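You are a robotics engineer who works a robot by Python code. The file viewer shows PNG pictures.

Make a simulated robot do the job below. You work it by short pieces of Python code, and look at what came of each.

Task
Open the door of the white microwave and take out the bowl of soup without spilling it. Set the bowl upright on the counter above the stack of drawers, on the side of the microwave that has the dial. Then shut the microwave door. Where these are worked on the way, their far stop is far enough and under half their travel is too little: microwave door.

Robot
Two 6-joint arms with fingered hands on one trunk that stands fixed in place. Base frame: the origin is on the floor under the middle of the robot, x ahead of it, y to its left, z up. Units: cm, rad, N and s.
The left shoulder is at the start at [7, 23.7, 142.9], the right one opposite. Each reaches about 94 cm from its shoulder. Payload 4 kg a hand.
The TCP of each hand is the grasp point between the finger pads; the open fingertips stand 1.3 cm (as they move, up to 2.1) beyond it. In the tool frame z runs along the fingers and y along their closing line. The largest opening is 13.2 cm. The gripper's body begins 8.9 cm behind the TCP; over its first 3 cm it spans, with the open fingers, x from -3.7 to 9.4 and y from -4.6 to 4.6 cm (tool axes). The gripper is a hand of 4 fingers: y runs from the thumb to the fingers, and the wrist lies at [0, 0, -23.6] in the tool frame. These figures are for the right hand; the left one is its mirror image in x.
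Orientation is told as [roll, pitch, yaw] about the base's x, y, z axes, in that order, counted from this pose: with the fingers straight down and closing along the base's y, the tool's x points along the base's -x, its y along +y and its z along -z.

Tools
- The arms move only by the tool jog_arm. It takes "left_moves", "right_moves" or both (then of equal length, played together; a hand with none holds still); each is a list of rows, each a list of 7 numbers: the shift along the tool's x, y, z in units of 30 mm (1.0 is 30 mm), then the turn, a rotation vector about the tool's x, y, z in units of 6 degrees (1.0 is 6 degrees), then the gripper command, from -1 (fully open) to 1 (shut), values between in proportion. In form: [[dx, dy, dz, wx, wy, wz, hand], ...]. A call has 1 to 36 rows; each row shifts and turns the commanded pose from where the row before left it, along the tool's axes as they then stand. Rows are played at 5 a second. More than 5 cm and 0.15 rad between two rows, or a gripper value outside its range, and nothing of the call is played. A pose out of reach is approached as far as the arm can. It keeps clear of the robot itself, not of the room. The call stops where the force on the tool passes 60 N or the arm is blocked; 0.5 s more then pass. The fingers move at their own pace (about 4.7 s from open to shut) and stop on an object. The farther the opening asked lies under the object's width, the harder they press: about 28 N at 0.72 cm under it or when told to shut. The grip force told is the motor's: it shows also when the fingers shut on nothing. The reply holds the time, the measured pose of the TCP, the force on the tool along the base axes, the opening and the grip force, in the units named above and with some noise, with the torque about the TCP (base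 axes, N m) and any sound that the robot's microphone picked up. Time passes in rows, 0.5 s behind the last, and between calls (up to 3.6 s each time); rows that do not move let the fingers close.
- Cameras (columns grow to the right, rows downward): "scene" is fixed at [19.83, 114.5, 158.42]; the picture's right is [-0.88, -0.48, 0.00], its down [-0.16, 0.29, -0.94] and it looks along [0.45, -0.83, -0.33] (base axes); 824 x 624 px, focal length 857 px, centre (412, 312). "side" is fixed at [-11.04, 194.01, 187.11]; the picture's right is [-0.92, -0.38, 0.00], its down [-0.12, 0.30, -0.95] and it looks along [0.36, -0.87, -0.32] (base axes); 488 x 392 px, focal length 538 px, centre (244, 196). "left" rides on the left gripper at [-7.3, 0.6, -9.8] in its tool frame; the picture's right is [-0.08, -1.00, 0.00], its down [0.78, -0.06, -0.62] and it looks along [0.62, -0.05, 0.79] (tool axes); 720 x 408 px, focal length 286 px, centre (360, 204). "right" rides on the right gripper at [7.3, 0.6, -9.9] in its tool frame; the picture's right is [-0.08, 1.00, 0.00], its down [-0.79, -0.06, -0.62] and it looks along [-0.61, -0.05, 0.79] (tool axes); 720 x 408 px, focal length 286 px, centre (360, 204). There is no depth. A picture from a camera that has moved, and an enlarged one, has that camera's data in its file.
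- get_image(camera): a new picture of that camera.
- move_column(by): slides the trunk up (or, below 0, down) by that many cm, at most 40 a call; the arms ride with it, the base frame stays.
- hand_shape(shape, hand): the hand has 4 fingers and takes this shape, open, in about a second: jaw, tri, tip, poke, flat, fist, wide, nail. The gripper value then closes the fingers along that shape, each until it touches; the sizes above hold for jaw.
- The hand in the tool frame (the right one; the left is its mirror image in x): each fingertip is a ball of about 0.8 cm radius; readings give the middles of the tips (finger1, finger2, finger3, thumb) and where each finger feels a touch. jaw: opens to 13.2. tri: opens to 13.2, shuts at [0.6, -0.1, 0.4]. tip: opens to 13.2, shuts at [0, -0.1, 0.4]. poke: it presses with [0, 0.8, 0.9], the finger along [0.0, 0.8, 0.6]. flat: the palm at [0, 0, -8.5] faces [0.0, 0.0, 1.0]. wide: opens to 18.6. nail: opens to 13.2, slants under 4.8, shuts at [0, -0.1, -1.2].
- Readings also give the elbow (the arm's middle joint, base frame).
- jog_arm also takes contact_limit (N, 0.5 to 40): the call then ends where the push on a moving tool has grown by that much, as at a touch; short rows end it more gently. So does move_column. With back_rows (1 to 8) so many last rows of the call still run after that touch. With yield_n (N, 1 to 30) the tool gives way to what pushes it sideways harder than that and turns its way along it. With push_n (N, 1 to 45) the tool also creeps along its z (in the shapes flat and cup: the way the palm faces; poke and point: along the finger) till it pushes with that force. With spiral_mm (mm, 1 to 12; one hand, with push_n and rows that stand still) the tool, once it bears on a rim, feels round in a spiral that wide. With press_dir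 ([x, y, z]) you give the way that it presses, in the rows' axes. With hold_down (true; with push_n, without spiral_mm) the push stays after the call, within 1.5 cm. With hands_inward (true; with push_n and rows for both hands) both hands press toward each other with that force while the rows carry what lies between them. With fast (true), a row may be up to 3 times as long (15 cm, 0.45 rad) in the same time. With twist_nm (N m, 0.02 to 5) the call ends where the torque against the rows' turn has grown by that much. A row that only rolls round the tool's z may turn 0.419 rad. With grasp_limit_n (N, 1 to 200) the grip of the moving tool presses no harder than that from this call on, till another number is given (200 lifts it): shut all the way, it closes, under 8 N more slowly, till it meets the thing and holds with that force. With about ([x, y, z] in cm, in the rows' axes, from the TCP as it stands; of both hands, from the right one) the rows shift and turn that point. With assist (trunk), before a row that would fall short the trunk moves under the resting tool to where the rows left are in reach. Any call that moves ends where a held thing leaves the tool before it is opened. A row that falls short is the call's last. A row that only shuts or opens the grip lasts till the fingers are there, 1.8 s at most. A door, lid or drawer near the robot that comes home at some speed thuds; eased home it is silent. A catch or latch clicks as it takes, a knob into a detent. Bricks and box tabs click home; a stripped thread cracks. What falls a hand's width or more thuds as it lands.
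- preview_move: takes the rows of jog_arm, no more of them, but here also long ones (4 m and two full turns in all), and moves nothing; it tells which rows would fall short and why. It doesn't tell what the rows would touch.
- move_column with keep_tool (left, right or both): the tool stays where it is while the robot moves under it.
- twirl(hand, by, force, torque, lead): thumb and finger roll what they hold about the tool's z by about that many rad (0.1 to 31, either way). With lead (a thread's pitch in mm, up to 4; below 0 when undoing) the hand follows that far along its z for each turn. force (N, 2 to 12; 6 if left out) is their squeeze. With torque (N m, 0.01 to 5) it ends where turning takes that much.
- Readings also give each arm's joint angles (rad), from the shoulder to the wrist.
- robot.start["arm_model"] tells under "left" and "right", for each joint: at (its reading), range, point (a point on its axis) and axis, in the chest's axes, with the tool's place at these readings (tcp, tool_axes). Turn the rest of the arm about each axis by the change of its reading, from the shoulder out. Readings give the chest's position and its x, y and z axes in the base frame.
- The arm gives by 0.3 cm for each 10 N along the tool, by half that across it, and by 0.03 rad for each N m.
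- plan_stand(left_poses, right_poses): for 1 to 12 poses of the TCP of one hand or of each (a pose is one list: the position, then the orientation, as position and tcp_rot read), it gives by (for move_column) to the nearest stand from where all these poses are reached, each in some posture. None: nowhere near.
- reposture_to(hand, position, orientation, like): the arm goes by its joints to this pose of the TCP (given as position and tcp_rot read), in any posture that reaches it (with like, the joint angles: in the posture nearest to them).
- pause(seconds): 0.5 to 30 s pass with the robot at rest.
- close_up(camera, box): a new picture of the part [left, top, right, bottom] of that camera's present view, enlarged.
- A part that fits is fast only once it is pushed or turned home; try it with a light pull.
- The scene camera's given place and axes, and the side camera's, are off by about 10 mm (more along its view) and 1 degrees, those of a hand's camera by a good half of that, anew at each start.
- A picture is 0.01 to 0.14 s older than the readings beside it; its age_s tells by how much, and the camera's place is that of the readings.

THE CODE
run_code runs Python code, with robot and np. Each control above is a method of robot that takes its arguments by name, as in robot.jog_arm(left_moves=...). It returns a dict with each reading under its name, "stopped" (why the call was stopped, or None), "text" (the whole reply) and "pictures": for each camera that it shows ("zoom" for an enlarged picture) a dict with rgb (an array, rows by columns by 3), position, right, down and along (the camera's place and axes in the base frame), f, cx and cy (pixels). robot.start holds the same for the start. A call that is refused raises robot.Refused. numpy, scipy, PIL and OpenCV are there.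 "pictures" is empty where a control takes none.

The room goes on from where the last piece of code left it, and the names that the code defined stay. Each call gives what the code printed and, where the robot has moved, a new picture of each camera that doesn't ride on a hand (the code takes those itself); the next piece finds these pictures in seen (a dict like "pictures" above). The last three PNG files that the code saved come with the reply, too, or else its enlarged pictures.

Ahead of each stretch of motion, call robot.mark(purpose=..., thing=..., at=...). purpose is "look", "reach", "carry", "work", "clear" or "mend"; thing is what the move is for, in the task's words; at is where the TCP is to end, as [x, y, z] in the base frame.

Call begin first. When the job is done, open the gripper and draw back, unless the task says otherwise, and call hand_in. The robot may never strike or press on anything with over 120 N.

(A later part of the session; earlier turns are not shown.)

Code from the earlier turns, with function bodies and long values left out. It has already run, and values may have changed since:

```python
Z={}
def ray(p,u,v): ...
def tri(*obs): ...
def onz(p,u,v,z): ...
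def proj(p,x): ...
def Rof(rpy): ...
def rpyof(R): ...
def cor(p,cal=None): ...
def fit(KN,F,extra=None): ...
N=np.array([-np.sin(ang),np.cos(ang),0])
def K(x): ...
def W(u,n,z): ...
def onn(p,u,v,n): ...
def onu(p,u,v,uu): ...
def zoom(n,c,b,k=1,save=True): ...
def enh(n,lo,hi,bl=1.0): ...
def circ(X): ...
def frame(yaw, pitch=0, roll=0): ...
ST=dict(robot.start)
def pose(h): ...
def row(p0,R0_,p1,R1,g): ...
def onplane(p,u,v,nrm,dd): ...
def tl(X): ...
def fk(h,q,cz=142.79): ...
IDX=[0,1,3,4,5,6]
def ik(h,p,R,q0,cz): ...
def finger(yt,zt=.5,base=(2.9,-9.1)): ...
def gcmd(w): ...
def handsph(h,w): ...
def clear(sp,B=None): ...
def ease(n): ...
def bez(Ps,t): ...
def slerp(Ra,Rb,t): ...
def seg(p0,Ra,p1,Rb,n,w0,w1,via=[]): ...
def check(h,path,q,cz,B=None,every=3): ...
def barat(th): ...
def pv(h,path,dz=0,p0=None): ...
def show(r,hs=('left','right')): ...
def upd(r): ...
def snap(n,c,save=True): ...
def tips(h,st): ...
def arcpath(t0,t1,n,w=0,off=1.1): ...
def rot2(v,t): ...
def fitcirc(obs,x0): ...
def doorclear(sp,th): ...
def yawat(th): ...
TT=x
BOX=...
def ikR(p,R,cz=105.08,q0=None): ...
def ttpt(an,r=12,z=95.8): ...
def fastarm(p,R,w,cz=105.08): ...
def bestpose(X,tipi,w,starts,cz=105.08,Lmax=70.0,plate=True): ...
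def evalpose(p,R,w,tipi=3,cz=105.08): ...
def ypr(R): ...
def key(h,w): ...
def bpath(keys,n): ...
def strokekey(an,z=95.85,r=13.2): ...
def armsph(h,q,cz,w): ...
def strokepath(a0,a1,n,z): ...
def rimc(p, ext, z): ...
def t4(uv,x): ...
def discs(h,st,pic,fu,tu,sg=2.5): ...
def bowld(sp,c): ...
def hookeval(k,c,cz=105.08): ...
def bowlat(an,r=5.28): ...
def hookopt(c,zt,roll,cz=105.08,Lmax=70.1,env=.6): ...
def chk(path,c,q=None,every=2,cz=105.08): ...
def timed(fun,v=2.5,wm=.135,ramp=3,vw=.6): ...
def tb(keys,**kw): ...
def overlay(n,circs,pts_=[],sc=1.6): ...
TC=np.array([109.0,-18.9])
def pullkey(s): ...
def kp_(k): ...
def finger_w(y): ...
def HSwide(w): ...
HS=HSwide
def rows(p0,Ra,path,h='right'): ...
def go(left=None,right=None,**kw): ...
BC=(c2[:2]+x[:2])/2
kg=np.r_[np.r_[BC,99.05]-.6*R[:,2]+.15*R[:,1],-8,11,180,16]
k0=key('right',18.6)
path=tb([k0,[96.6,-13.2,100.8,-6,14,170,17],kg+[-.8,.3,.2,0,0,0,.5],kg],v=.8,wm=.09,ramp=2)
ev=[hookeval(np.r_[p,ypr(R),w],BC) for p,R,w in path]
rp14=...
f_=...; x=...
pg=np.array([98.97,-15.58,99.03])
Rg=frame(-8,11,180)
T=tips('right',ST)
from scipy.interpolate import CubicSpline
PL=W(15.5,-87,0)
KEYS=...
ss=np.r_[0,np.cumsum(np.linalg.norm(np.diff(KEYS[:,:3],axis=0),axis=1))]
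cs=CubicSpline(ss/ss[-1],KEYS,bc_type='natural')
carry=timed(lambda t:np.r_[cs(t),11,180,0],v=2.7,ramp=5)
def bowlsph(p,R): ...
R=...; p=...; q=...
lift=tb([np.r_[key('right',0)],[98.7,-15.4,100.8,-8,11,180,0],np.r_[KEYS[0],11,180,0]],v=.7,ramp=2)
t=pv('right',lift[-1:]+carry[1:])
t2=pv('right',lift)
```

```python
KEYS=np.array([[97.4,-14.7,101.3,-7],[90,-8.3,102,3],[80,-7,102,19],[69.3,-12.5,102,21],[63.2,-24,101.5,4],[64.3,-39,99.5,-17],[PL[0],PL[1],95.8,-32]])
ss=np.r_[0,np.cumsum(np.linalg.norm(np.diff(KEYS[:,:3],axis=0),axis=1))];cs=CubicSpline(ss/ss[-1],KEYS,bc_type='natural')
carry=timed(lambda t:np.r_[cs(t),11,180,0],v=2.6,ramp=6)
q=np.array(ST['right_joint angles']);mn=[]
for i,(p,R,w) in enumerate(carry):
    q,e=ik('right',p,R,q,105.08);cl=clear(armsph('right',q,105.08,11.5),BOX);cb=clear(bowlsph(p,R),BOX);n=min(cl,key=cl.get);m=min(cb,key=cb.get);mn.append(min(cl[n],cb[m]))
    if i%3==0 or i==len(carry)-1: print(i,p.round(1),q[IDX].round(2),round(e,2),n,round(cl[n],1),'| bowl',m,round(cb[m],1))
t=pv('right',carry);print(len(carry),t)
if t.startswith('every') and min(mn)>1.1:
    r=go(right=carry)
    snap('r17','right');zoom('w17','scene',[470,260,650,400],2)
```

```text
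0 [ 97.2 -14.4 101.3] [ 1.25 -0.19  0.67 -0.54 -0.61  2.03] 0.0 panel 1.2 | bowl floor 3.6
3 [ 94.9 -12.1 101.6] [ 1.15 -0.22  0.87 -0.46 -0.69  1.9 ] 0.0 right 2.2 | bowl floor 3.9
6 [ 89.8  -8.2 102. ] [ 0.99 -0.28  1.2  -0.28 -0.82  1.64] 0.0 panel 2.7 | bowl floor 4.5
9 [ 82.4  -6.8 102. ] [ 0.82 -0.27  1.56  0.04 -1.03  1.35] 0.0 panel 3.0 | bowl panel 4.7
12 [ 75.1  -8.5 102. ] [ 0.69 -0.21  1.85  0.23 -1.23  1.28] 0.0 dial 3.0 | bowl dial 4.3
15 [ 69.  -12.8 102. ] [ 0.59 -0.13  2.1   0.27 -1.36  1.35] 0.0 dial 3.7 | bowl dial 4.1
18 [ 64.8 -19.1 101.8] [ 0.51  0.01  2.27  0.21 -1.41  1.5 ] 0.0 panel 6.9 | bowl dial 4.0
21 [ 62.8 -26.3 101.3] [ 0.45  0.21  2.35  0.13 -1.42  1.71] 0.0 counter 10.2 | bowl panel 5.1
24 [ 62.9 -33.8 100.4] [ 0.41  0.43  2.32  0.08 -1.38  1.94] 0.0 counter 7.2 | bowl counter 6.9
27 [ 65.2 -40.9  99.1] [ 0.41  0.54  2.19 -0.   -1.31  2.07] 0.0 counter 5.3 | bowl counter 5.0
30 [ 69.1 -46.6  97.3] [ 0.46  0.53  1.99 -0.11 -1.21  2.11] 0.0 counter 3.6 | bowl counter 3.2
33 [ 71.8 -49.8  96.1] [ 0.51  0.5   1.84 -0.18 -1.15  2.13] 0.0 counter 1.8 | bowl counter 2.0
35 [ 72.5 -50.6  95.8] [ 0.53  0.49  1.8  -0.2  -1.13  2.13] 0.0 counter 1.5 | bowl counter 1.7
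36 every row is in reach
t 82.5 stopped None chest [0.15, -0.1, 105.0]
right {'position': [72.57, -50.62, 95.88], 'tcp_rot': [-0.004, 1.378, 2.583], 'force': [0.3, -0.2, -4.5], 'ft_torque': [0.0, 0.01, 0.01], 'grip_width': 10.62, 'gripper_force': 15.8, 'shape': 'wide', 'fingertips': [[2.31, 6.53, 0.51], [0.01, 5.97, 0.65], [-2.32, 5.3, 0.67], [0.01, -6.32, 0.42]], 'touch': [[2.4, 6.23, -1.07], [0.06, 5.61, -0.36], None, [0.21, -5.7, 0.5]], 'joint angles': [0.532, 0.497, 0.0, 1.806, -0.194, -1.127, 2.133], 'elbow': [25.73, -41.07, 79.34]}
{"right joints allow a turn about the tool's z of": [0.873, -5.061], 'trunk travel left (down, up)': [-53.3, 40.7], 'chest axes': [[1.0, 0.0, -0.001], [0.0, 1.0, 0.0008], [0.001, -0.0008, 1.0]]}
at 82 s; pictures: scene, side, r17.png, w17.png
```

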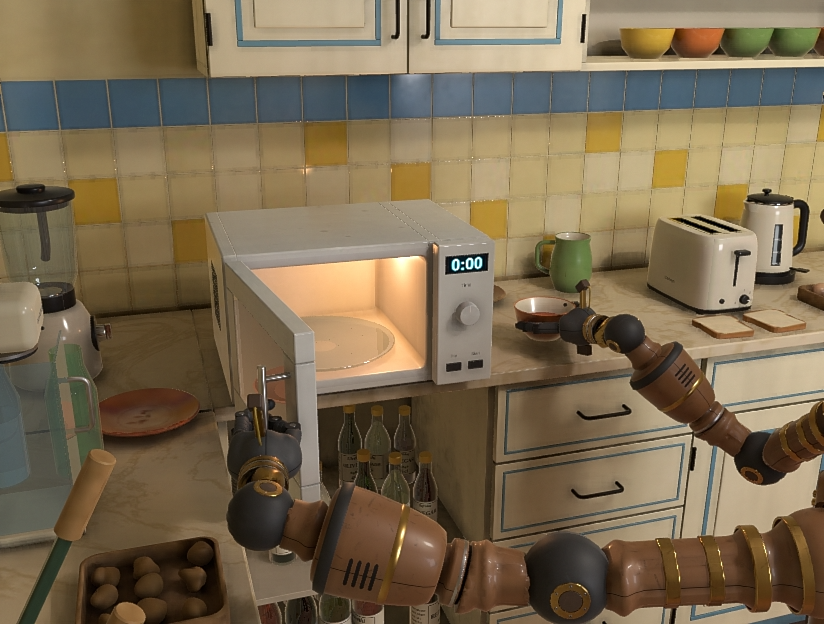

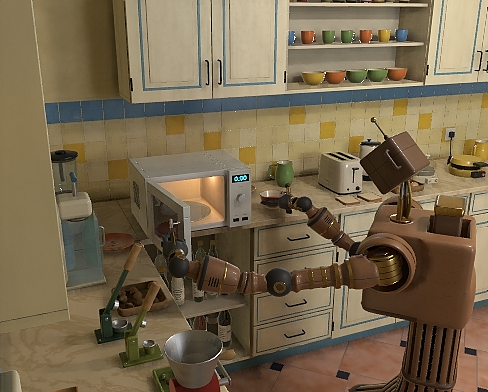

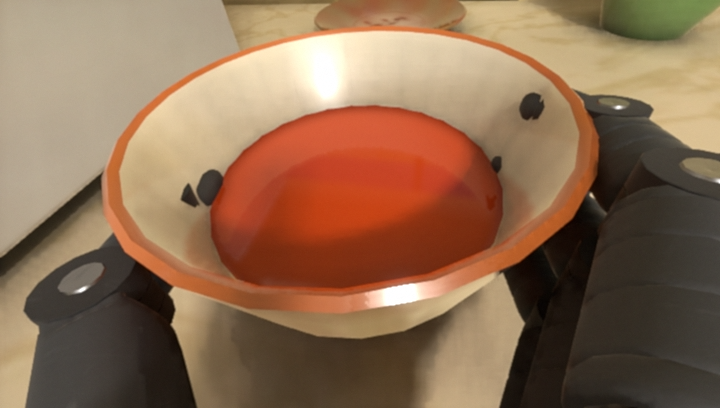

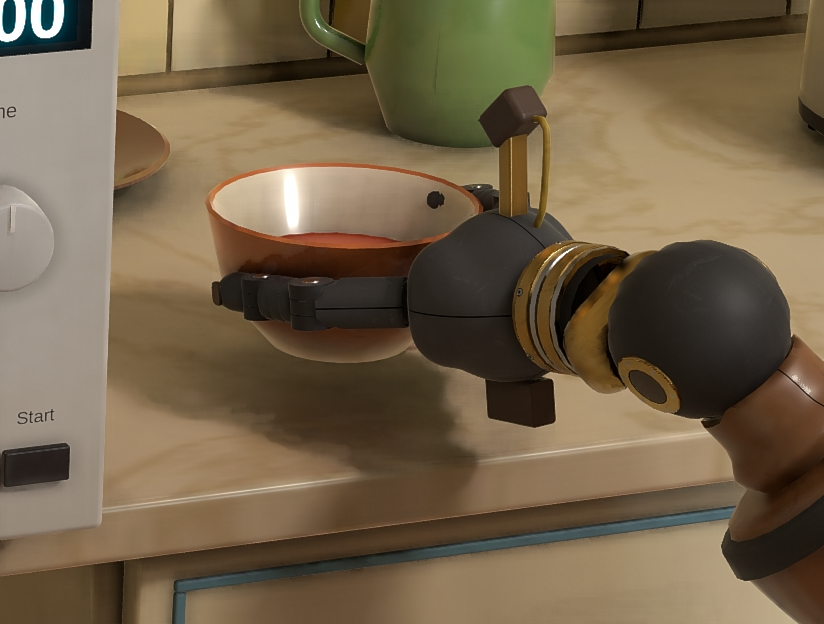

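```python
p,_=pose('right');Rp=frame(-32,11,180)
r=go(right=[(np.array([p[0],p[1],z]),Rp,0) for z in [95.55,95.15,94.8,94.55]+list(np.arange(94.35,92.8,-.15))],contact_limit=4.5)
snap('r18','right');zoom('w18','scene',[470,260,650,400],2)
```

```text
t 85.5 stopped stopped in row 13 (right hand): the force on the tool changed by as much as was asked; the commanded pose now lies on the row's line, as far along as the tool got chest [0.13, -0.09, 104.99]
right {'position': [72.58, -50.65, 93.61], 'tcp_rot': [0.011, 1.385, 2.589], 'force': [-0.5, -1.5, -1.8], 'ft_torque': [0.04, -0.03, 0.0], 'grip_width': 10.61, 'gripper_force': 15.7, 'shape': 'wide', 'fingertips': [[2.31, 6.53, 0.51], [0.01, 5.97, 0.65], [-2.32, 5.3, 0.67], [0.01, -6.32, 0.42]], 'touch': [[2.44, 6.17, -1.12], [0.09, 5.61, -0.31], None, [0.2, -5.71, 0.5]], 'joint angles': [0.489, 0.48, 0.0, 1.796, -0.241, -1.084, 2.166], 'elbow': [24.64, -40.34, 78.72]}
{"right joints allow a turn about the tool's z of": [0.698, -5.061], 'trunk travel left (down, up)': [-53.3, 40.7], 'chest axes': [[1.0, 0.0, -0.0008], [0.0, 1.0, 0.0006], [0.0008, -0.0006, 1.0]], 'stopped in row 13 (right hand)': "the force on the tool changed by as much as was asked; the commanded pose now lies on the row's line, as far along as the tool got"}
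at 86 s; pictures: scene, side, r18.png, w18.png
```

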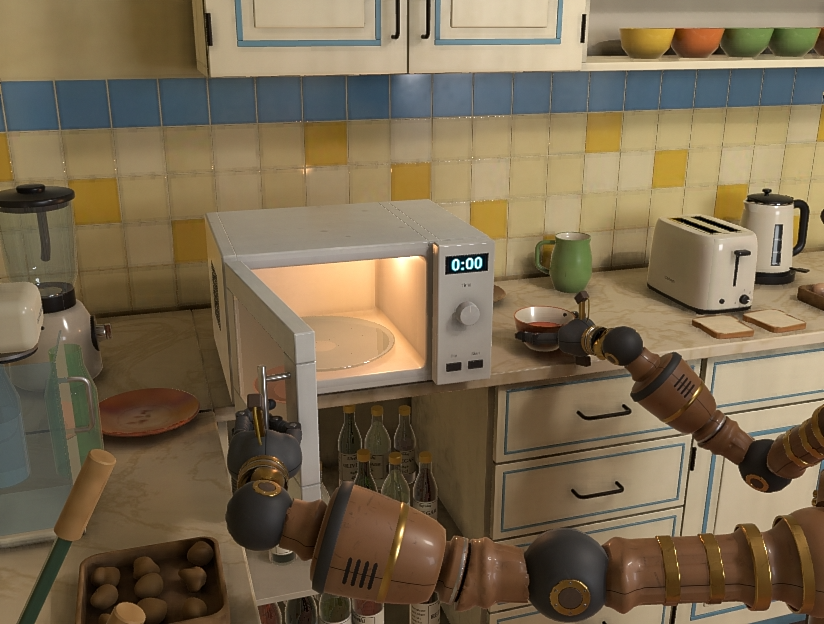

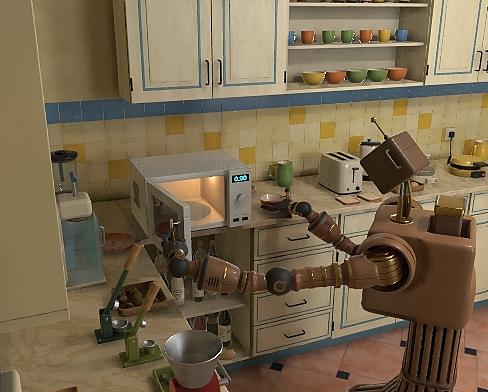

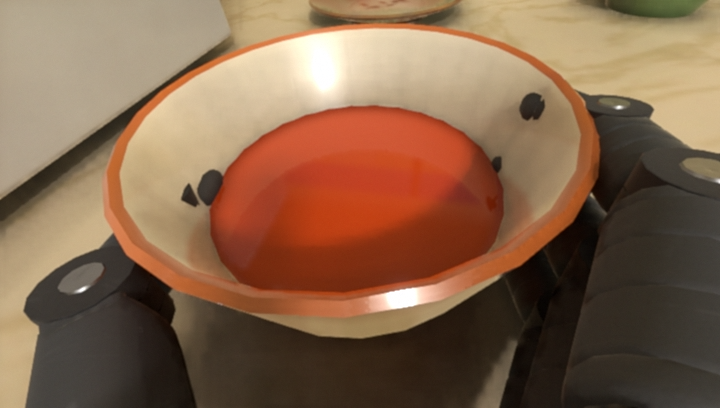

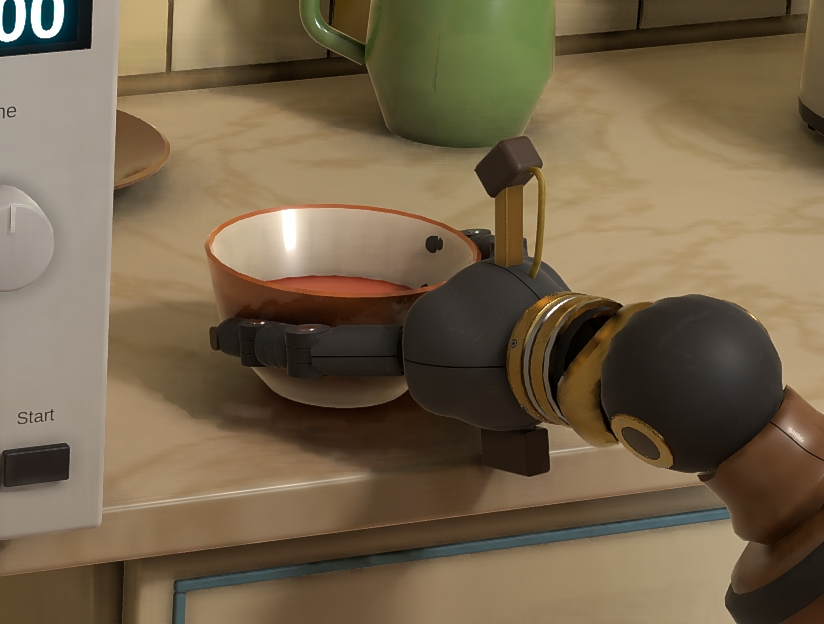

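```python
p,R=pose('right');k0=key('right',16.5);k1=k0.copy();k1[:3]=p-15*R[:,2]+[0,0,2]
back=tb([k0,k1],v=2.5,ramp=3)
t=pv('right',back);print(t);assert t.startswith('every')
robot.mark(purpose='clear',thing='bowl of soup',at=[float(v) for v in k1[:3]])
r=go(right=[(p,R,w) for w in(11,11.8,12.6,16.5)]+back)
snap('r19','right');zoom('w19','scene',[470,260,650,400],2);snap('l19','left')
show(r,['left'])
```

```text
every row is in reach
t 90.2 stopped None chest [0.12, -0.06, 105.0]
right {'position': [60.06, -42.76, 98.44], 'tcp_rot': [0.022, 1.385, 2.6], 'force': [0.2, -0.2, -0.2], 'ft_torque': [-0.01, -0.01, 0.01], 'grip_width': 16.37, 'gripper_force': 0.0, 'shape': 'wide', 'fingertips': [[2.3, 9.03, -0.43], [0.03, 9.13, -0.53], [-2.34, 9.01, -0.51], [-0.05, -9.24, -0.63]], 'joint angles': [0.353, 0.452, 0.0, 2.309, -0.276, -1.471, 2.103], 'elbow': [21.16, -39.56, 76.06]}
{"right joints allow a turn about the tool's z of": [0.873, -5.061], 'trunk travel left (down, up)': [-53.3, 40.7], 'chest axes': [[1.0, 0.0, -0.0007], [0.0, 1.0, 0.0003], [0.0007, -0.0003, 1.0]]}
t 90.2 stopped None chest [0.12, -0.06, 105.0]
left {'position': [84.51, 31.11, 105.2], 'tcp_rot': [-1.925, -1.571, 0.955], 'force': [0.7, -2.1, 0.6], 'ft_torque': [-0.01, -0.04, -0.3], 'grip_width': 0.0, 'gripper_force': 28.1, 'shape': 'jaw', 'fingertips': [[-2.28, -0.42, 0.29], [-0.06, 1.07, 0.87], [2.3, -0.38, 0.33], [-0.02, 0.23, 0.13]], 'touch': [[-2.3, 0.89, -1.49], None, [2.31, 0.88, -1.45], [-0.02, -4.08, -2.96]], 'joint angles': [1.321, 0.41, 0.0, 0.478, 1.618, -1.351, 0.255], 'elbow': [39.52, 38.25, 99.94]}
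{"right joints allow a turn about the tool's z of": [0.873, -5.061], 'trunk travel left (down, up)': [-53.3, 40.7], 'chest axes': [[1.0, 0.0, -0.0007], [0.0, 1.0, 0.0003], [0.0007, -0.0003, 1.0]]}
at 90 s; pictures: scene, side, r19.png, w19.png, l19.png
```

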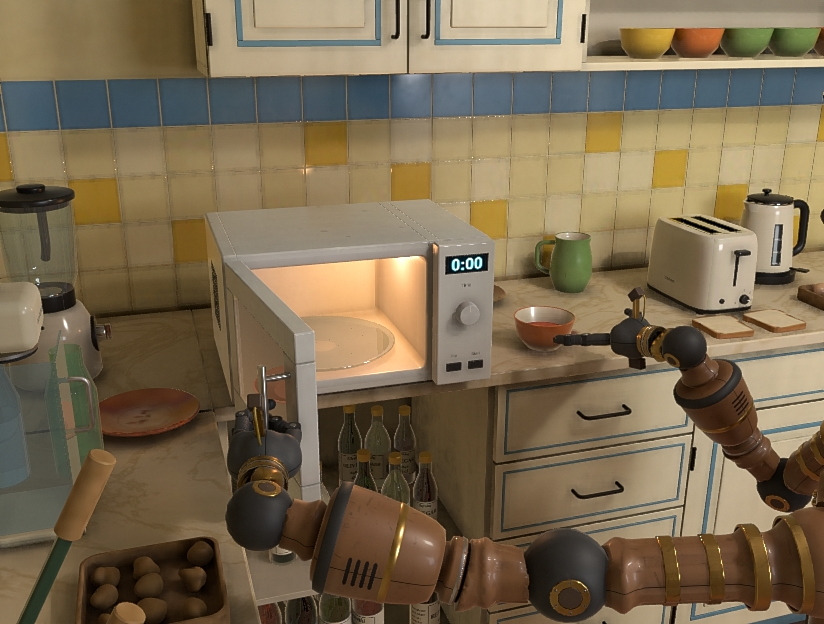

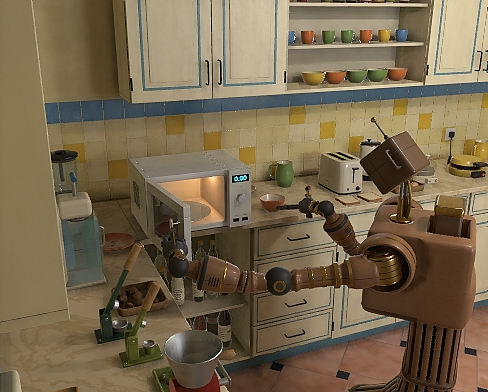

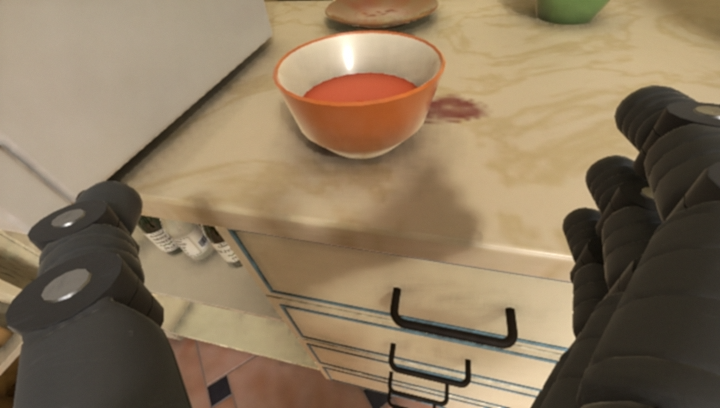

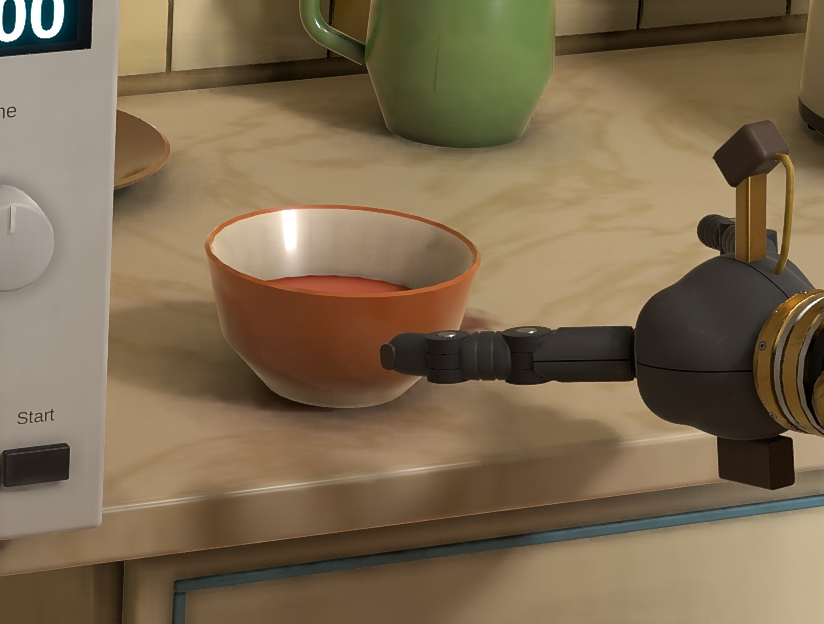

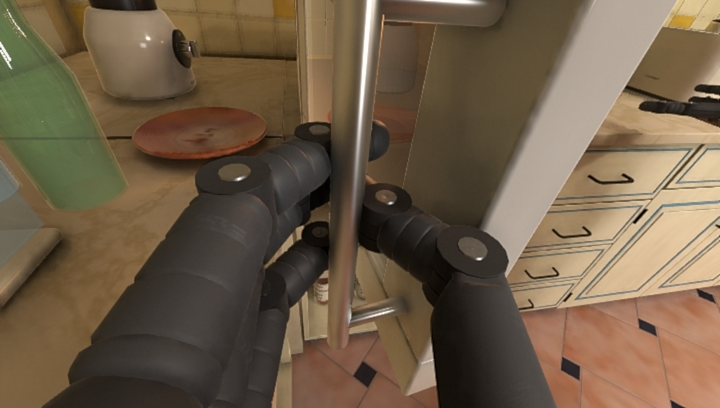

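```python
cb=rimc(cor(Z['w19']),(205,482,204,297),96.85);print('bowl',cb,K([cb[0],cb[1],90]))
TT[:2]=TC
WF=14.0;F3=HS(WF)[26,:3];print(F3)
FAR=np.array([300.,0])
for roll in(180,188):
  for an in(136,139,150,165,180,192,200):
    X=ttpt(an,13.0,96.25);o=[]
    for yaw in range(-20,34):
        R=frame(yaw,12,roll);sp,L,cl,pl,bd=hookeval(np.r_[X-R@F3,yaw,12,roll,WF],FAR);cl.pop('floor');n=min(cl,key=cl.get)
        if L<69.95: o.append((min(cl[n],2.5)-.3*(L-69),yaw,n,round(cl[n],1),round(float(L),2),round(float(pl),2)))
    print(roll,an,max(o)[1:] if o else None)
```

```text
bowl [ 72.729 -50.547   6.585] [ 15.69 -87.17  90.  ]
[2.3   7.85  0.211]
180 136 (27, 'counter', 0.5, 69.03, -1.25)
180 139 (26, 'counter', 0.5, 68.51, -1.25)
180 150 (25, 'counter', 0.5, 66.81, -1.03)
180 165 (23, 'counter', 0.5, 65.2, -0.8)
180 180 (9, 'counter', 0.5, 65.31, -0.8)
180 192 (-1, 'counter', 0.5, 66.87, -0.8)
180 200 (-8, 'counter', 0.5, 68.69, -0.88)
188 136 (27, 'counter', 0.5, 69.09, -1.25)
188 139 (27, 'counter', 0.5, 68.56, -1.18)
188 150 (26, 'counter', 0.5, 66.86, -0.83)
188 165 (24, 'counter', 0.5, 65.24, -0.8)
188 180 (11, 'panel', 0.5, 65.19, -0.8)
188 192 (0, 'counter', 0.5, 66.84, -0.8)
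188 200 (-7, 'counter', 0.5, 68.64, -0.98)
at 90 s; pictures: none, as the robot has not moved
```

```python
F3=HS(WF)[8,:3];print(F3)
for roll,pit in((180,12),(186,13)):
  for an in(137,140,150,165,180,192,200,204):
    X=ttpt(an,13.2,96.25);o=[]
    for yaw in range(-20,34):
        R=frame(yaw,pit,roll);sp,L,cl,pl,bd=hookeval(np.r_[X-R@F3,yaw,pit,roll,WF],FAR);fl=cl.pop('floor');n=min(cl,key=cl.get)
        if L<70.0: o.append((min(cl[n],2.5)-.3*(L-69),yaw,n,round(cl[n],1),round(float(L),2),round(float(pl),2),round(fl,1)))
    print(roll,an,max(o)[1:] if o else None)
```

```text
[-2.3    7.85   0.211]
180 137 (26, 'dial', 2.8, 69.39, -0.12, 1.4)
180 140 (26, 'dial', 2.6, 68.86, -0.12, 1.4)
180 150 (24, 'dial', 2.7, 67.32, -0.11, 1.4)
180 165 (16, 'panel', 2.5, 65.98, -0.01, 1.4)
180 180 (2, 'panel', 2.5, 66.92, 0.01, 1.4)
180 192 (-10, 'right', 2.4, 69.49, -0.09, 1.4)
180 200 (-11, 'panel', 1.4, 69.93, -0.12, 1.4)
180 204 (-10, 'panel', 0.5, 69.87, -0.12, 1.4)
186 137 (26, 'dial', 2.5, 69.75, -0.04, 1.4)
186 140 (25, 'dial', 2.7, 69.24, -0.04, 1.4)
186 150 (23, 'dial', 2.7, 67.7, -0.03, 1.4)
186 165 (15, 'panel', 2.5, 66.39, 0.04, 1.4)
186 180 (0, 'panel', 2.7, 67.56, 0.04, 1.4)
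186 192 (-11, 'right', 2.6, 69.93, -0.02, 1.4)
186 200 (-10, 'panel', 0.9, 69.84, -0.04, 1.4)
186 204 (-9, 'panel', 0.1, 69.8, -0.04, 1.4)
at 90 s; pictures: none, as the robot has not moved
```

```python
def bkey(an,z):
    o=[float(np.interp(an,[137,150,165,180,192,198],[25,19.5,10,-1,-8.5,-10.5])),12,180]
    return np.r_[ttpt(an,13.2,z)-frame(*o)@F3,o,WF]
k0=key('right',16.5);ke=bkey(137,96.75)
KEYS=np.array([k0,[62.5,-25,101,2,11,180,14.5],[68.5,-11.8,102,21,11,180,14],[80,-5,102,24,12,180,14],[90,-2.8,101.3,24,12,180,14],ke])
ss=np.r_[0,np.cumsum(np.linalg.norm(np.diff(KEYS[:,:3],axis=0),axis=1))];cs=CubicSpline(ss/ss[-1],KEYS,bc_type='natural')
path=timed(cs,v=3.6,ramp=4)
chk(path,FAR,every=2);t=pv('right',path);print(len(path),t)
stroke=[kp_(bkey(137+61*t_,96.25)) for t_ in ease(16)];chk(stroke,FAR,every=3);t2=pv('right',path+stroke[1::2]);print(t2)
ev=[hookeval(np.r_[p,ypr(R),w],FAR) for p,R,w in path]
if t.startswith('every') and t2.startswith('every') and min(min(e[2].values()) for e in ev)>1.5:
    robot.mark(purpose='reach',thing='microwave turntable',at=[float(v) for v in ke[:3]])
    r=go(right=path);print(tips('right',ST))
    snap('r20','right');zoom('w20','scene',[290,275,450,385],2)
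```

```text
0 [ 60.1 -42.1  98.6 -30.9  10.7 179.8  16.4] L 34.06 counter 5.3 plate 31.6 bowl 230.79 35 [ 0.35  0.45  2.31 -0.26 -1.47  2.09] 
2 [ 60.4 -38.6  99.1 -23.9  10.8 179.8  16. ] L 32.89 counter 6.1 plate 31.2 bowl 230.94 35 [ 0.36  0.41  2.35 -0.17 -1.45  2.02] 
4 [ 61.2 -32.4 100.  -11.6  10.9 179.9  15.2] L 31.86 counter 7.8 plate 31.2 bowl 231.16 35 [ 0.39  0.31  2.39 -0.02 -1.43  1.87] 
6 [ 62.4 -25.5 100.9   1.1  11.  180.   14.5] L 32.44 counter 10.0 plate 31.5 bowl 231.00 35 [ 0.44  0.17  2.37  0.12 -1.42  1.69] 
8 [ 64.4 -18.8 101.6  12.   10.9 180.   14.2] L 34.83 panel 7.5 plate 28.4 bowl 227.54 26 [ 0.5  -0.    2.29  0.21 -1.41  1.5 ] 
10 [ 67.7 -12.7 102.   20.1  10.9 180.   14. ] L 39.25 dial 3.9 plate 23.4 bowl 222.44 26 [ 0.57 -0.15  2.14  0.24 -1.38  1.34] 
12 [ 73.1  -8.1 102.   23.6  11.4 180.   14. ] L 45.45 dial 3.2 plate 18.0 bowl 216.33 26 [ 0.66 -0.23  1.92  0.23 -1.28  1.27] 
14 [ 79.4  -5.2 102.   24.   12.  180.   14. ] L 52.30 panel 4.2 plate 12.4 bowl 209.71 26 [ 0.79 -0.25  1.65  0.21 -1.14  1.26] 
16 [ 86.2  -3.3 101.9  23.8  12.1 180.   14. ] L 59.28 panel 5.2 plate 7.0 bowl 202.87 26 [ 0.94 -0.23  1.32  0.23 -0.96  1.25] 
18 [ 92.4  -2.7 100.6  24.3  12.  180.   14. ] L 65.45 floor 3.4 plate 2.3 bowl 196.64 26 [ 1.11 -0.2   0.94  0.33 -0.75  1.19] 
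20 [ 95.6  -2.7  99.3  24.9  12.  180.   14. ] L 68.74 floor 2.1 plate 0.6 bowl 193.30 26 [ 1.25 -0.17  0.62  0.47 -0.59  1.06] 
21 [ 96.3  -2.7  99.   25.   12.  180.   14. ] L 69.40 floor 1.9 plate 0.4 bowl 192.63 26 [ 1.29 -0.17  0.52  0.52 -0.54  1.01] 
22 every row is in reach
0 [ 96.2  -2.8  98.5  24.7  12.  180.   14. ] L 69.29 floor 1.4 plate -0.1 bowl 192.75 26 [ 1.28 -0.17  0.54  0.51 -0.54  1.02] 
3 [ 95.4  -4.2  98.5  21.   12.  180.   14. ] L 67.95 floor 1.4 plate -0.1 bowl 194.06 26 [ 1.19 -0.18  0.71  0.33 -0.59  1.19] 
6 [ 95.1  -7.   98.5  12.   12.  180.   14. ] L 66.71 floor 1.4 plate 0.0 bowl 195.75 26 [ 1.13 -0.19  0.83  0.03 -0.61  1.46] 
9 [ 96.1 -10.8  98.5  -0.   12.  180.   14. ] L 67.39 floor 1.4 plate 0.0 bowl 196.37 35 [ 1.16 -0.21  0.77 -0.37 -0.6   1.84] 
12 [ 97.6 -14.   98.5  -8.6  12.  180.   14. ] L 69.13 floor 1.4 plate -0.1 bowl 193.81 35 [ 1.26 -0.2   0.57 -0.67 -0.57  2.17] 
15 [ 98.1 -15.3  98.5 -10.5  12.  180.   14. ] L 69.73 floor 1.4 plate -0.1 bowl 193.02 35 [ 1.32 -0.19  0.46 -0.75 -0.55  2.28] 
every row is in reach
t 94.9 stopped None chest [0.13, -0.05, 104.99]
right {'position': [96.23, -2.58, 99.19], 'tcp_rot': [-0.014, 1.36, -2.715], 'force': [-0.2, -0.4, -1.0], 'ft_torque': [-0.04, 0.0, -0.01], 'grip_width': 13.75, 'gripper_force': 0.1, 'shape': 'wide', 'fingertips': [[2.3, 7.93, 0.26], [-0.06, 7.72, 0.28], [-2.3, 7.79, 0.34], [0.05, -7.96, 0.21]], 'joint angles': [1.292, -0.169, 0.0, 0.536, 0.517, -0.552, 1.018], 'elbow': [41.76, -17.59, 98.52]}
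{"right joints allow a turn about the tool's z of": [1.92, -4.014], 'trunk travel left (down, up)': [-53.3, 40.7], 'chest axes': [[1.0, 0.0, -0.0008], [0.0, 1.0, 0.0003], [0.0008, -0.0003, 1.0]]}
[[100.278  -9.446 101.361]
 [ 99.756  -9.452  99.05 ]
 [ 99.413  -9.684  96.847]
 [ 93.033   4.713  99.218]]
at 95 s; pictures: scene, side, r20.png, w20.png
```

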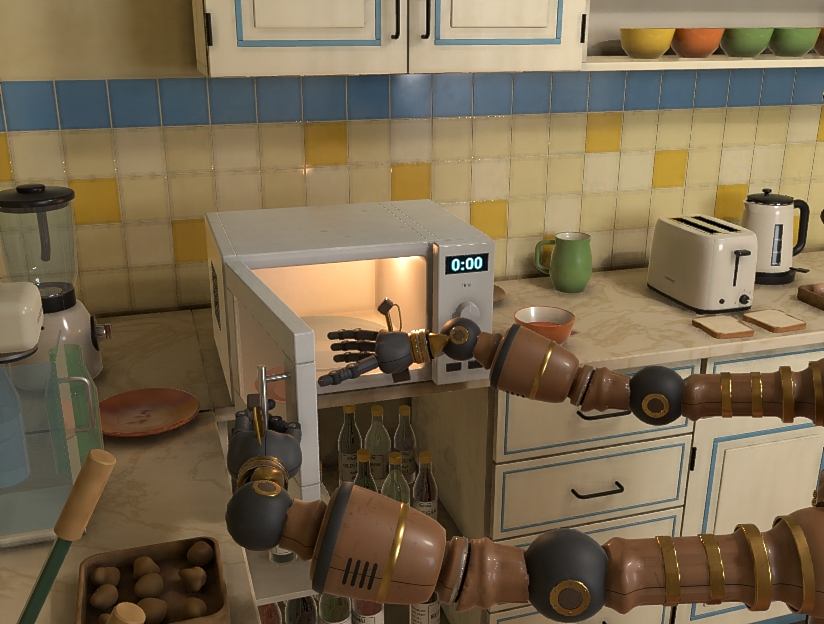

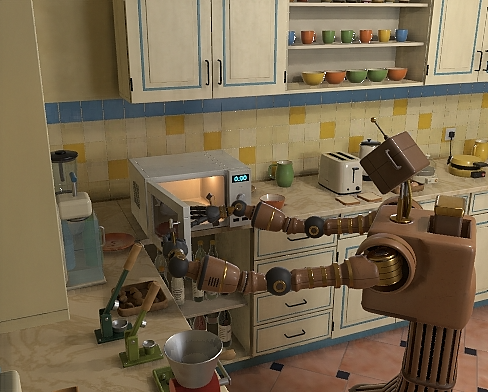

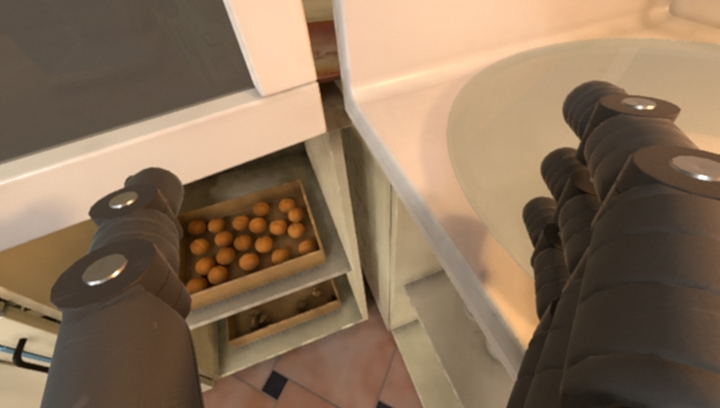

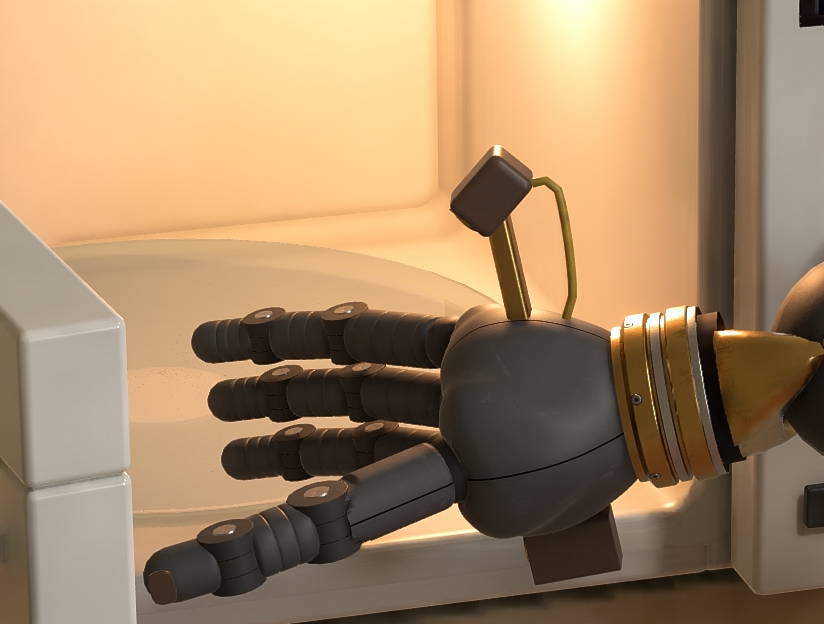

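```python
dn=[float(v) for v in frame(0,12,180).T@[0,0,-1]]
path=[kp_(bkey(137,96.55))]*4+[kp_(bkey(137+61*t_,96.55)) for t_ in ease(17)]
robot.mark(purpose='work',thing='microwave turntable',at=[float(v) for v in bkey(198,96.1)[:3]])
r=go(right=path,push_n=3,press_dir=dn);T=tips('right',ST);print(T,np.degrees(np.arctan2(*(T[2,:2]-TC)[::-1])))
snap('r21','right');zoom('w21','scene',[290,275,450,385],2)
```

```text
t 99.6 stopped None chest [0.11, 0.0, 105.17]
right {'position': [98.04, -15.38, 98.22], 'tcp_rot': [0.042, 1.366, 2.997], 'force': [0.5, 0.1, 2.9], 'ft_torque': [-0.18, 0.01, 0.13], 'grip_width': 13.92, 'gripper_force': 0.1, 'shape': 'wide', 'fingertips': [[2.3, 7.93, 0.26], [-0.06, 7.72, 0.28], [-2.3, 7.79, 0.34], [0.0, -7.96, 0.06]], 'touch': [None, None, [-2.98, 7.8, 0.41], None], 'joint angles': [1.295, -0.187, 0.0, 0.492, -0.761, -0.552, 2.267], 'elbow': [41.67, -16.9, 98.35]}
{"right joints allow a turn about the tool's z of": [0.698, -5.236], 'trunk travel left (down, up)': [-53.3, 40.7], 'chest axes': [[1.0, 0.0, -0.0005], [0.0, 1.0, 0.0002], [0.0005, -0.0002, 1.0]]}
[[ 97.289 -23.288 100.487]
 [ 96.872 -23.016  98.17 ]
 [ 96.466 -23.03   95.965]
 [ 99.567  -7.568  98.14 ]] -161.7612443656458
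at 100 s; pictures: scene, side, r21.png, w21.png
```

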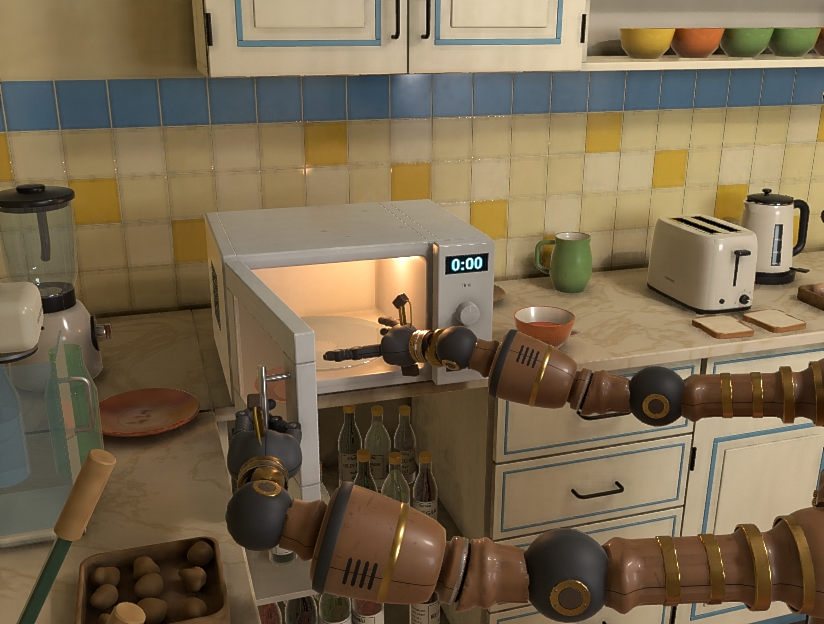

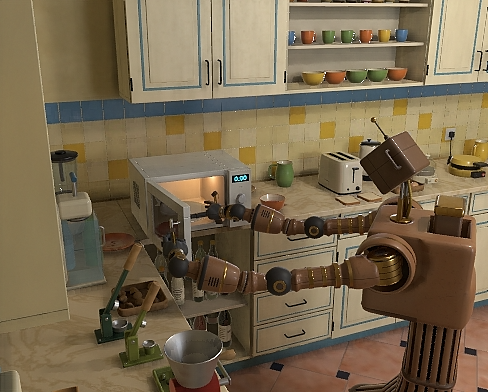

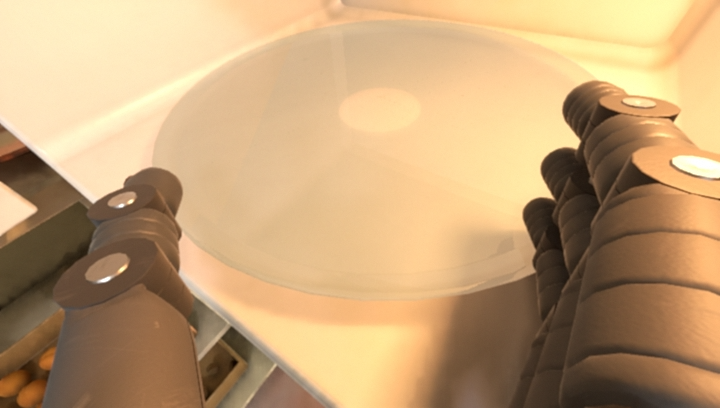

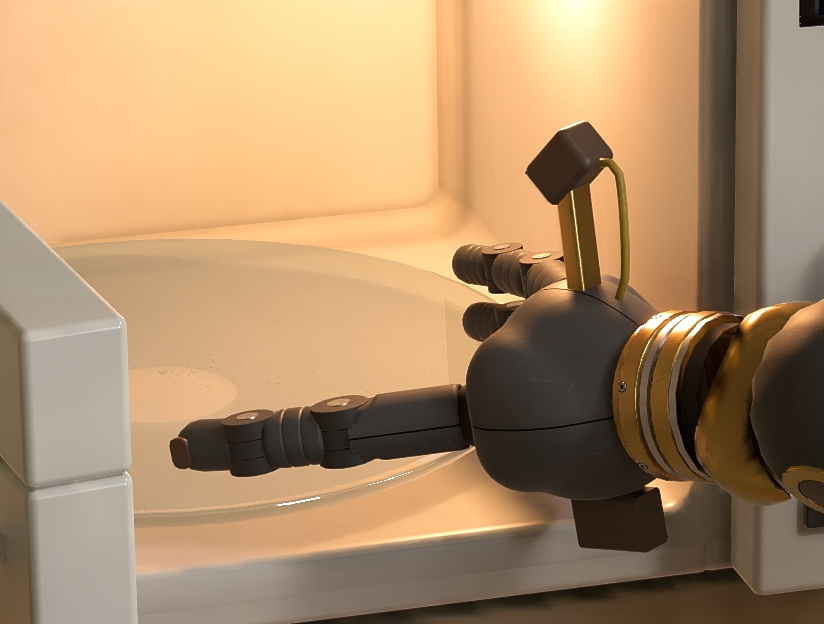

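```python
p,R=pose('right');ret=[(p+[0,0,.6],R,WF)]+[kp_(bkey(198-61*t_,97.2)) for t_ in ease(9)]+[kp_(bkey(137,z)) for z in(96.65,96.25)]
t=pv('right',ret);print(t);assert t.startswith('every')
robot.mark(purpose='reach',thing='microwave turntable',at=[float(v) for v in ret[-1][0]])
r=go(right=ret);assert not r['stopped']
path=[kp_(bkey(137,96.1))]*3+[kp_(bkey(137+61*t_,96.1)) for t_ in ease(17)]
robot.mark(purpose='work',thing='microwave turntable',at=[float(v) for v in path[-1][0]])
r=go(right=path,push_n=3,press_dir=dn);assert not r['stopped']
T=tips('right',ST);print(np.degrees(np.arctan2(*(T[2,:2]-TC)[::-1])))
k0=key('right',WF)
KEYS=np.array([k0+[0,0,1.2,0,0,0,0],[90,-7.5,101.3,3,12,180,14],[80,-5.7,102,20,12,180,14],[68.5,-11.8,102,21,11,180,14],[62.3,-24,102,4,11,180,14],[60,-33,102,-10,11,180,14]])
ss=np.r_[0,np.cumsum(np.linalg.norm(np.diff(KEYS[:,:3],axis=0),axis=1))];cs=CubicSpline(ss/ss[-1],KEYS,bc_type='natural')
out=[kp_(k0+[0,0,.5,0,0,0,0]),kp_(k0+[0,0,1.1,0,0,0,0])]+timed(cs,v=3.6,ramp=4)
chk(out,FAR,every=2);t=pv('right',out);print(len(out),t)
ev=[hookeval(np.r_[p,ypr(R),w],FAR) for p,R,w in out]
if t.startswith('every') and min(min(e[2].values()) for e in ev)>1.2:
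    robot.mark(purpose='clear',thing='microwave turntable',at=[60.,-33.,102.])
    r=go(right=out)
```

```text
every row is in reach
t 102.4 stopped None chest [0.13, -0.02, 105.16]
right {'position': [96.21, -2.69, 98.48], 'tcp_rot': [-0.064, 1.362, -2.768], 'force': [-0.2, -1.1, 0.1], 'ft_torque': [-0.06, 0.0, -0.05], 'grip_width': 13.91, 'gripper_force': 0.2, 'shape': 'wide', 'fingertips': [[2.3, 7.93, 0.26], [-0.06, 7.72, 0.28], [-2.31, 7.9, 0.19], [0.0, -7.96, 0.06]], 'joint angles': [1.285, -0.168, 0.0, 0.529, 0.531, -0.536, 1.011], 'elbow': [42.14, -17.81, 98.29]}
{"right joints allow a turn about the tool's z of": [1.92, -4.014], 'trunk travel left (down, up)': [-53.3, 40.7], 'chest axes': [[1.0, 0.0, -0.0008], [0.0, 1.0, 0.0003], [0.0008, -0.0003, 1.0]]}
t 106.9 stopped None chest [0.1, 0.0, 105.17]
right {'position': [98.18, -15.24, 98.14], 'tcp_rot': [0.054, 1.369, 3.01], 'force': [-0.2, -0.3, 3.1], 'ft_torque': [-0.25, 0.04, -0.01], 'grip_width': 13.82, 'gripper_force': 0.1, 'shape': 'wide', 'fingertips': [[2.3, 7.93, 0.26], [-0.06, 7.72, 0.28], [-2.3, 7.85, 0.3], [0.0, -7.96, 0.06]], 'touch': [None, None, [-2.96, 7.85, 0.41], None], 'joint angles': [1.316, -0.187, 0.0, 0.449, -0.785, -0.538, 2.299], 'elbow': [41.79, -16.76, 99.07]}
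{"right joints allow a turn about the tool's z of": [0.698, -5.236], 'trunk travel left (down, up)': [-53.3, 40.7], 'chest axes': [[1.0, 0.0, -0.0005], [0.0, 1.0, 0.0002], [0.0005, -0.0002, 1.0]]}
-161.949042956563
0 [ 98.2 -15.2  98.6 -10.7  11.5 179.4  14. ] L 69.77 floor 1.5 plate 0.0 bowl 192.97 35 [ 1.32 -0.19  0.45 -0.78 -0.54  2.29] 
2 [ 97.8 -14.7  99.5 -10.   11.6 179.4  14. ] L 69.34 panel 1.9 plate 0.9 bowl 193.45 35 [ 1.29 -0.2   0.53 -0.72 -0.58  2.21] 
4 [ 95.6 -12.2 100.1  -6.7  11.7 179.6  14. ] L 67.25 right 2.2 plate 1.5 bowl 196.00 35 [ 1.18 -0.23  0.78 -0.57 -0.67  2.01] 
6 [ 91.   -8.1 101.1   1.1  12.  180.   14. ] L 62.93 panel 3.0 plate 3.9 bowl 201.36 26 [ 1.03 -0.28  1.11 -0.35 -0.8   1.72] 
8 [ 84.7  -5.8 101.8  12.9  12.1 180.   14. ] L 56.81 panel 3.2 plate 8.6 bowl 205.91 26 [ 0.87 -0.3   1.45 -0.05 -0.98  1.42] 
10 [ 77.9  -6.1 102.   22.   11.9 180.   14. ] L 50.45 dial 3.9 plate 13.8 bowl 211.54 26 [ 0.75 -0.27  1.73  0.16 -1.17  1.27] 
12 [ 71.7  -9.  102.   23.4  11.3 180.   14. ] L 43.99 dial 3.3 plate 19.2 bowl 217.75 26 [ 0.64 -0.22  1.97  0.24 -1.31  1.28] 
14 [ 66.9 -13.8 102.   18.7  10.9 180.   14. ] L 38.19 dial 4.6 plate 24.5 bowl 223.55 26 [ 0.55 -0.13  2.18  0.23 -1.39  1.37] 
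16 [ 63.7 -19.8 102.   10.3  10.9 180.   14. ] L 34.09 panel 8.4 plate 29.4 bowl 228.46 26 [ 0.5   0.02  2.31  0.19 -1.44  1.53] 
18 [ 61.6 -26.3 102.    0.4  11.  180.   14. ] L 31.76 counter 10.9 plate 32.1 bowl 231.55 35 [ 0.46  0.22  2.39  0.14 -1.46  1.73] 
20 [ 60.5 -31.  102.   -6.9  11.  180.   14. ] L 30.98 counter 9.9 plate 32.5 bowl 232.14 35 [ 0.43  0.38  2.41  0.11 -1.47  1.89] 
22 [ 60. -33. 102. -10.  11. 180.  14.] L 30.82 counter 9.5 plate 32.7 bowl 232.39 35 [ 0.42  0.45  2.42  0.09 -1.48  1.96] 
23 every row is in reach
t 111.8 stopped None chest [0.13, -0.02, 105.17]
right {'position': [60.17, -33.17, 101.73], 'tcp_rot': [-0.06, 1.37, 2.914], 'force': [0.2, 0.1, -0.4], 'ft_torque': [-0.01, 0.0, 0.0], 'grip_width': 13.88, 'gripper_force': 0.0, 'shape': 'wide', 'fingertips': [[2.3, 7.93, 0.26], [-0.06, 7.72, 0.28], [-2.3, 7.85, 0.3], [0.0, -7.96, 0.06]], 'joint angles': [0.422, 0.468, 0.0, 2.416, 0.115, -1.478, 1.983], 'elbow': [22.88, -40.09, 77.08]}
{"right joints allow a turn about the tool's z of": [1.047, -4.887], 'trunk travel left (down, up)': [-53.3, 40.7], 'chest axes': [[1.0, 0.0001, -0.0008], [-0.0001, 1.0, 0.0004], [0.0008, -0.0004, 1.0]]}
at 112 s; pictures: scene, side
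```

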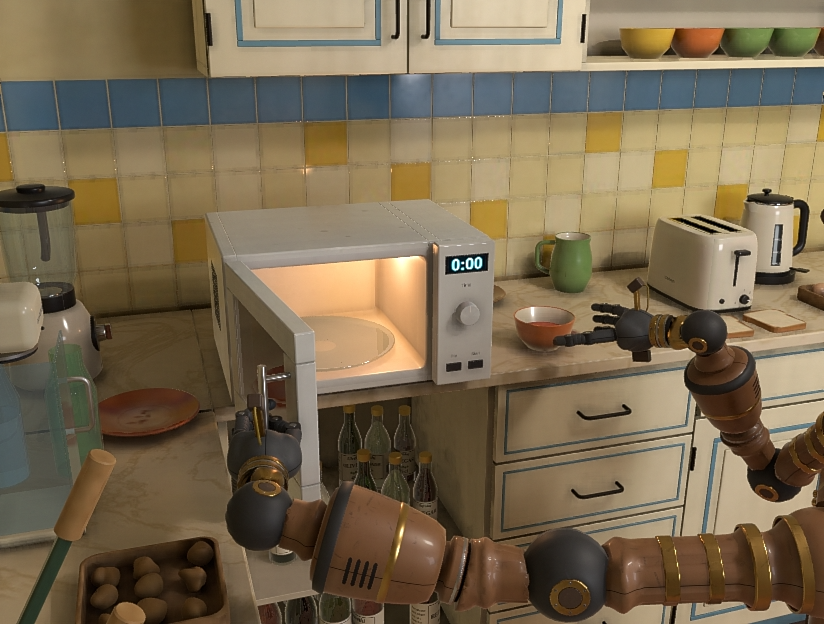

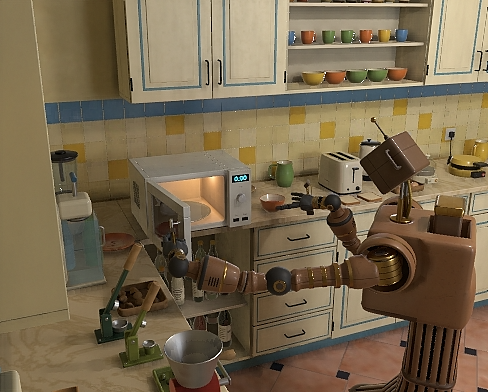

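```python
show(r,['left'])
p0,Rl0=pose('left');path=arcpath(82,1.5,34,off=1.3);d0=p0-(barat(82)+1.3*frame(yawat(82))[:,2]);print(d0,ypr(Rl0))
path=[(p+d0*max(0,1-(i+1)/7),R,w) for i,(p,R,w) in enumerate(path)]
pe,Re,_=path[-1];home=[(pe-N*.25*i,Re,0) for i in range(1,12)];print(K(pe),K(home[-1][0]))
t=pv('left',path+home[-1:]);print(t);assert t.startswith('every')
robot.mark(purpose='work',thing='microwave door',at=[float(v) for v in home[-3][0]])
r=go(left=path);assert not r['stopped']
r=go(left=home,contact_limit=10);print(K(ST['left_position']))
snap('l22','left');zoom('w22','scene',[380,220,520,350],2)
```

```text
t 111.8 stopped None chest [0.13, -0.02, 105.17]
left {'position': [84.51, 31.1, 105.2], 'tcp_rot': [-1.746, -1.569, 0.776], 'force': [1.8, -2.6, 0.0], 'ft_torque': [-0.01, 0.01, -0.34], 'grip_width': 0.0, 'gripper_force': 27.9, 'shape': 'jaw', 'fingertips': [[-2.28, -0.42, 0.29], [-0.06, 1.07, 0.87], [2.3, -0.38, 0.33], [-0.02, 0.23, 0.13]], 'touch': [[-2.32, 0.89, -1.55], None, [2.29, 0.97, -1.54], [0.06, -4.14, -2.99]], 'joint angles': [1.321, 0.41, 0.0, 0.476, 1.618, -1.351, 0.253], 'elbow': [39.48, 38.07, 100.19]}
{"right joints allow a turn about the tool's z of": [1.047, -4.887], 'trunk travel left (down, up)': [-53.3, 40.7], 'chest axes': [[1.0, 0.0001, -0.0008], [-0.0001, 1.0, 0.0004], [0.0008, -0.0004, 1.0]]}
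[ 0.072 -0.475 -0.1  ] [-55.577  -0.018  -0.101]
[ 48.38 -67.47 105.3 ] [ 48.38 -70.22 105.3 ]
every row is in reach
t 118.9 stopped None chest [0.07, -0.13, 105.07]
left {'position': [82.01, -13.79, 105.38], 'tcp_rot': [3.069, -1.567, 2.268], 'force': [-5.5, -5.2, 0.0], 'ft_torque': [-0.02, -0.02, 0.53], 'grip_width': 0.0, 'gripper_force': 27.4, 'shape': 'jaw', 'fingertips': [[-2.29, -0.54, 0.13], [0.01, 1.1, 0.72], [2.32, -0.59, 0.3], [-0.05, 0.31, 0.14]], 'touch': [[-2.37, 0.75, -1.66], None, [2.29, 0.7, -1.72], [0.04, -0.29, -1.69]], 'joint angles': [1.044, -0.332, 0.0, 1.037, 0.892, -0.885, 0.703], 'elbow': [37.97, 12.0, 90.93]}
{"left joints allow a turn about the tool's z of": [3.665, -2.269], 'trunk travel left (down, up)': [-53.3, 40.7], 'chest axes': [[1.0, 0.0, 0.0003], [0.0, 1.0, 0.001], [-0.0003, -0.001, 1.0]]}
t 121.2 stopped stopped in row 9 (left hand): the force on the tool changed by as much as was asked; the commanded pose now lies on the row's line, as far along as the tool got chest [-0.04, 0.02, 105.19]
left {'position': [82.92, -14.98, 105.35], 'tcp_rot': [-1.684, -1.569, 0.738], 'force': [-8.0, 0.7, -0.5], 'ft_torque': [-0.03, -0.03, 0.51], 'grip_width': 0.0, 'gripper_force': 27.9, 'shape': 'jaw', 'fingertips': [[-2.3, -0.68, 0.06], [0.02, 1.11, 0.77], [2.34, -0.74, 0.12], [0.03, 0.16, 0.08]], 'touch': [[-2.34, 0.7, -1.73], None, [2.33, 0.65, -1.73], [-0.08, -0.35, -1.77]], 'joint angles': [1.087, -0.34, 0.0, 0.949, 0.913, -0.848, 0.672], 'elbow': [38.34, 11.59, 92.37]}
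{"left joints allow a turn about the tool's z of": [3.665, -2.269], 'trunk travel left (down, up)': [-53.3, 40.7], 'chest axes': [[1.0, 0.0, 0.0009], [0.0, 1.0, 0.0], [-0.0009, 0.0, 1.0]], 'heard': 'click', 'stopped in row 9 (left hand)': "the force on the tool changed by as much as was asked; the commanded pose now lies on the row's line, as far along as the tool got"}
[ 48.04 -69.23 105.35]
at 121 s; pictures: scene, side, l22.png, w22.png
```

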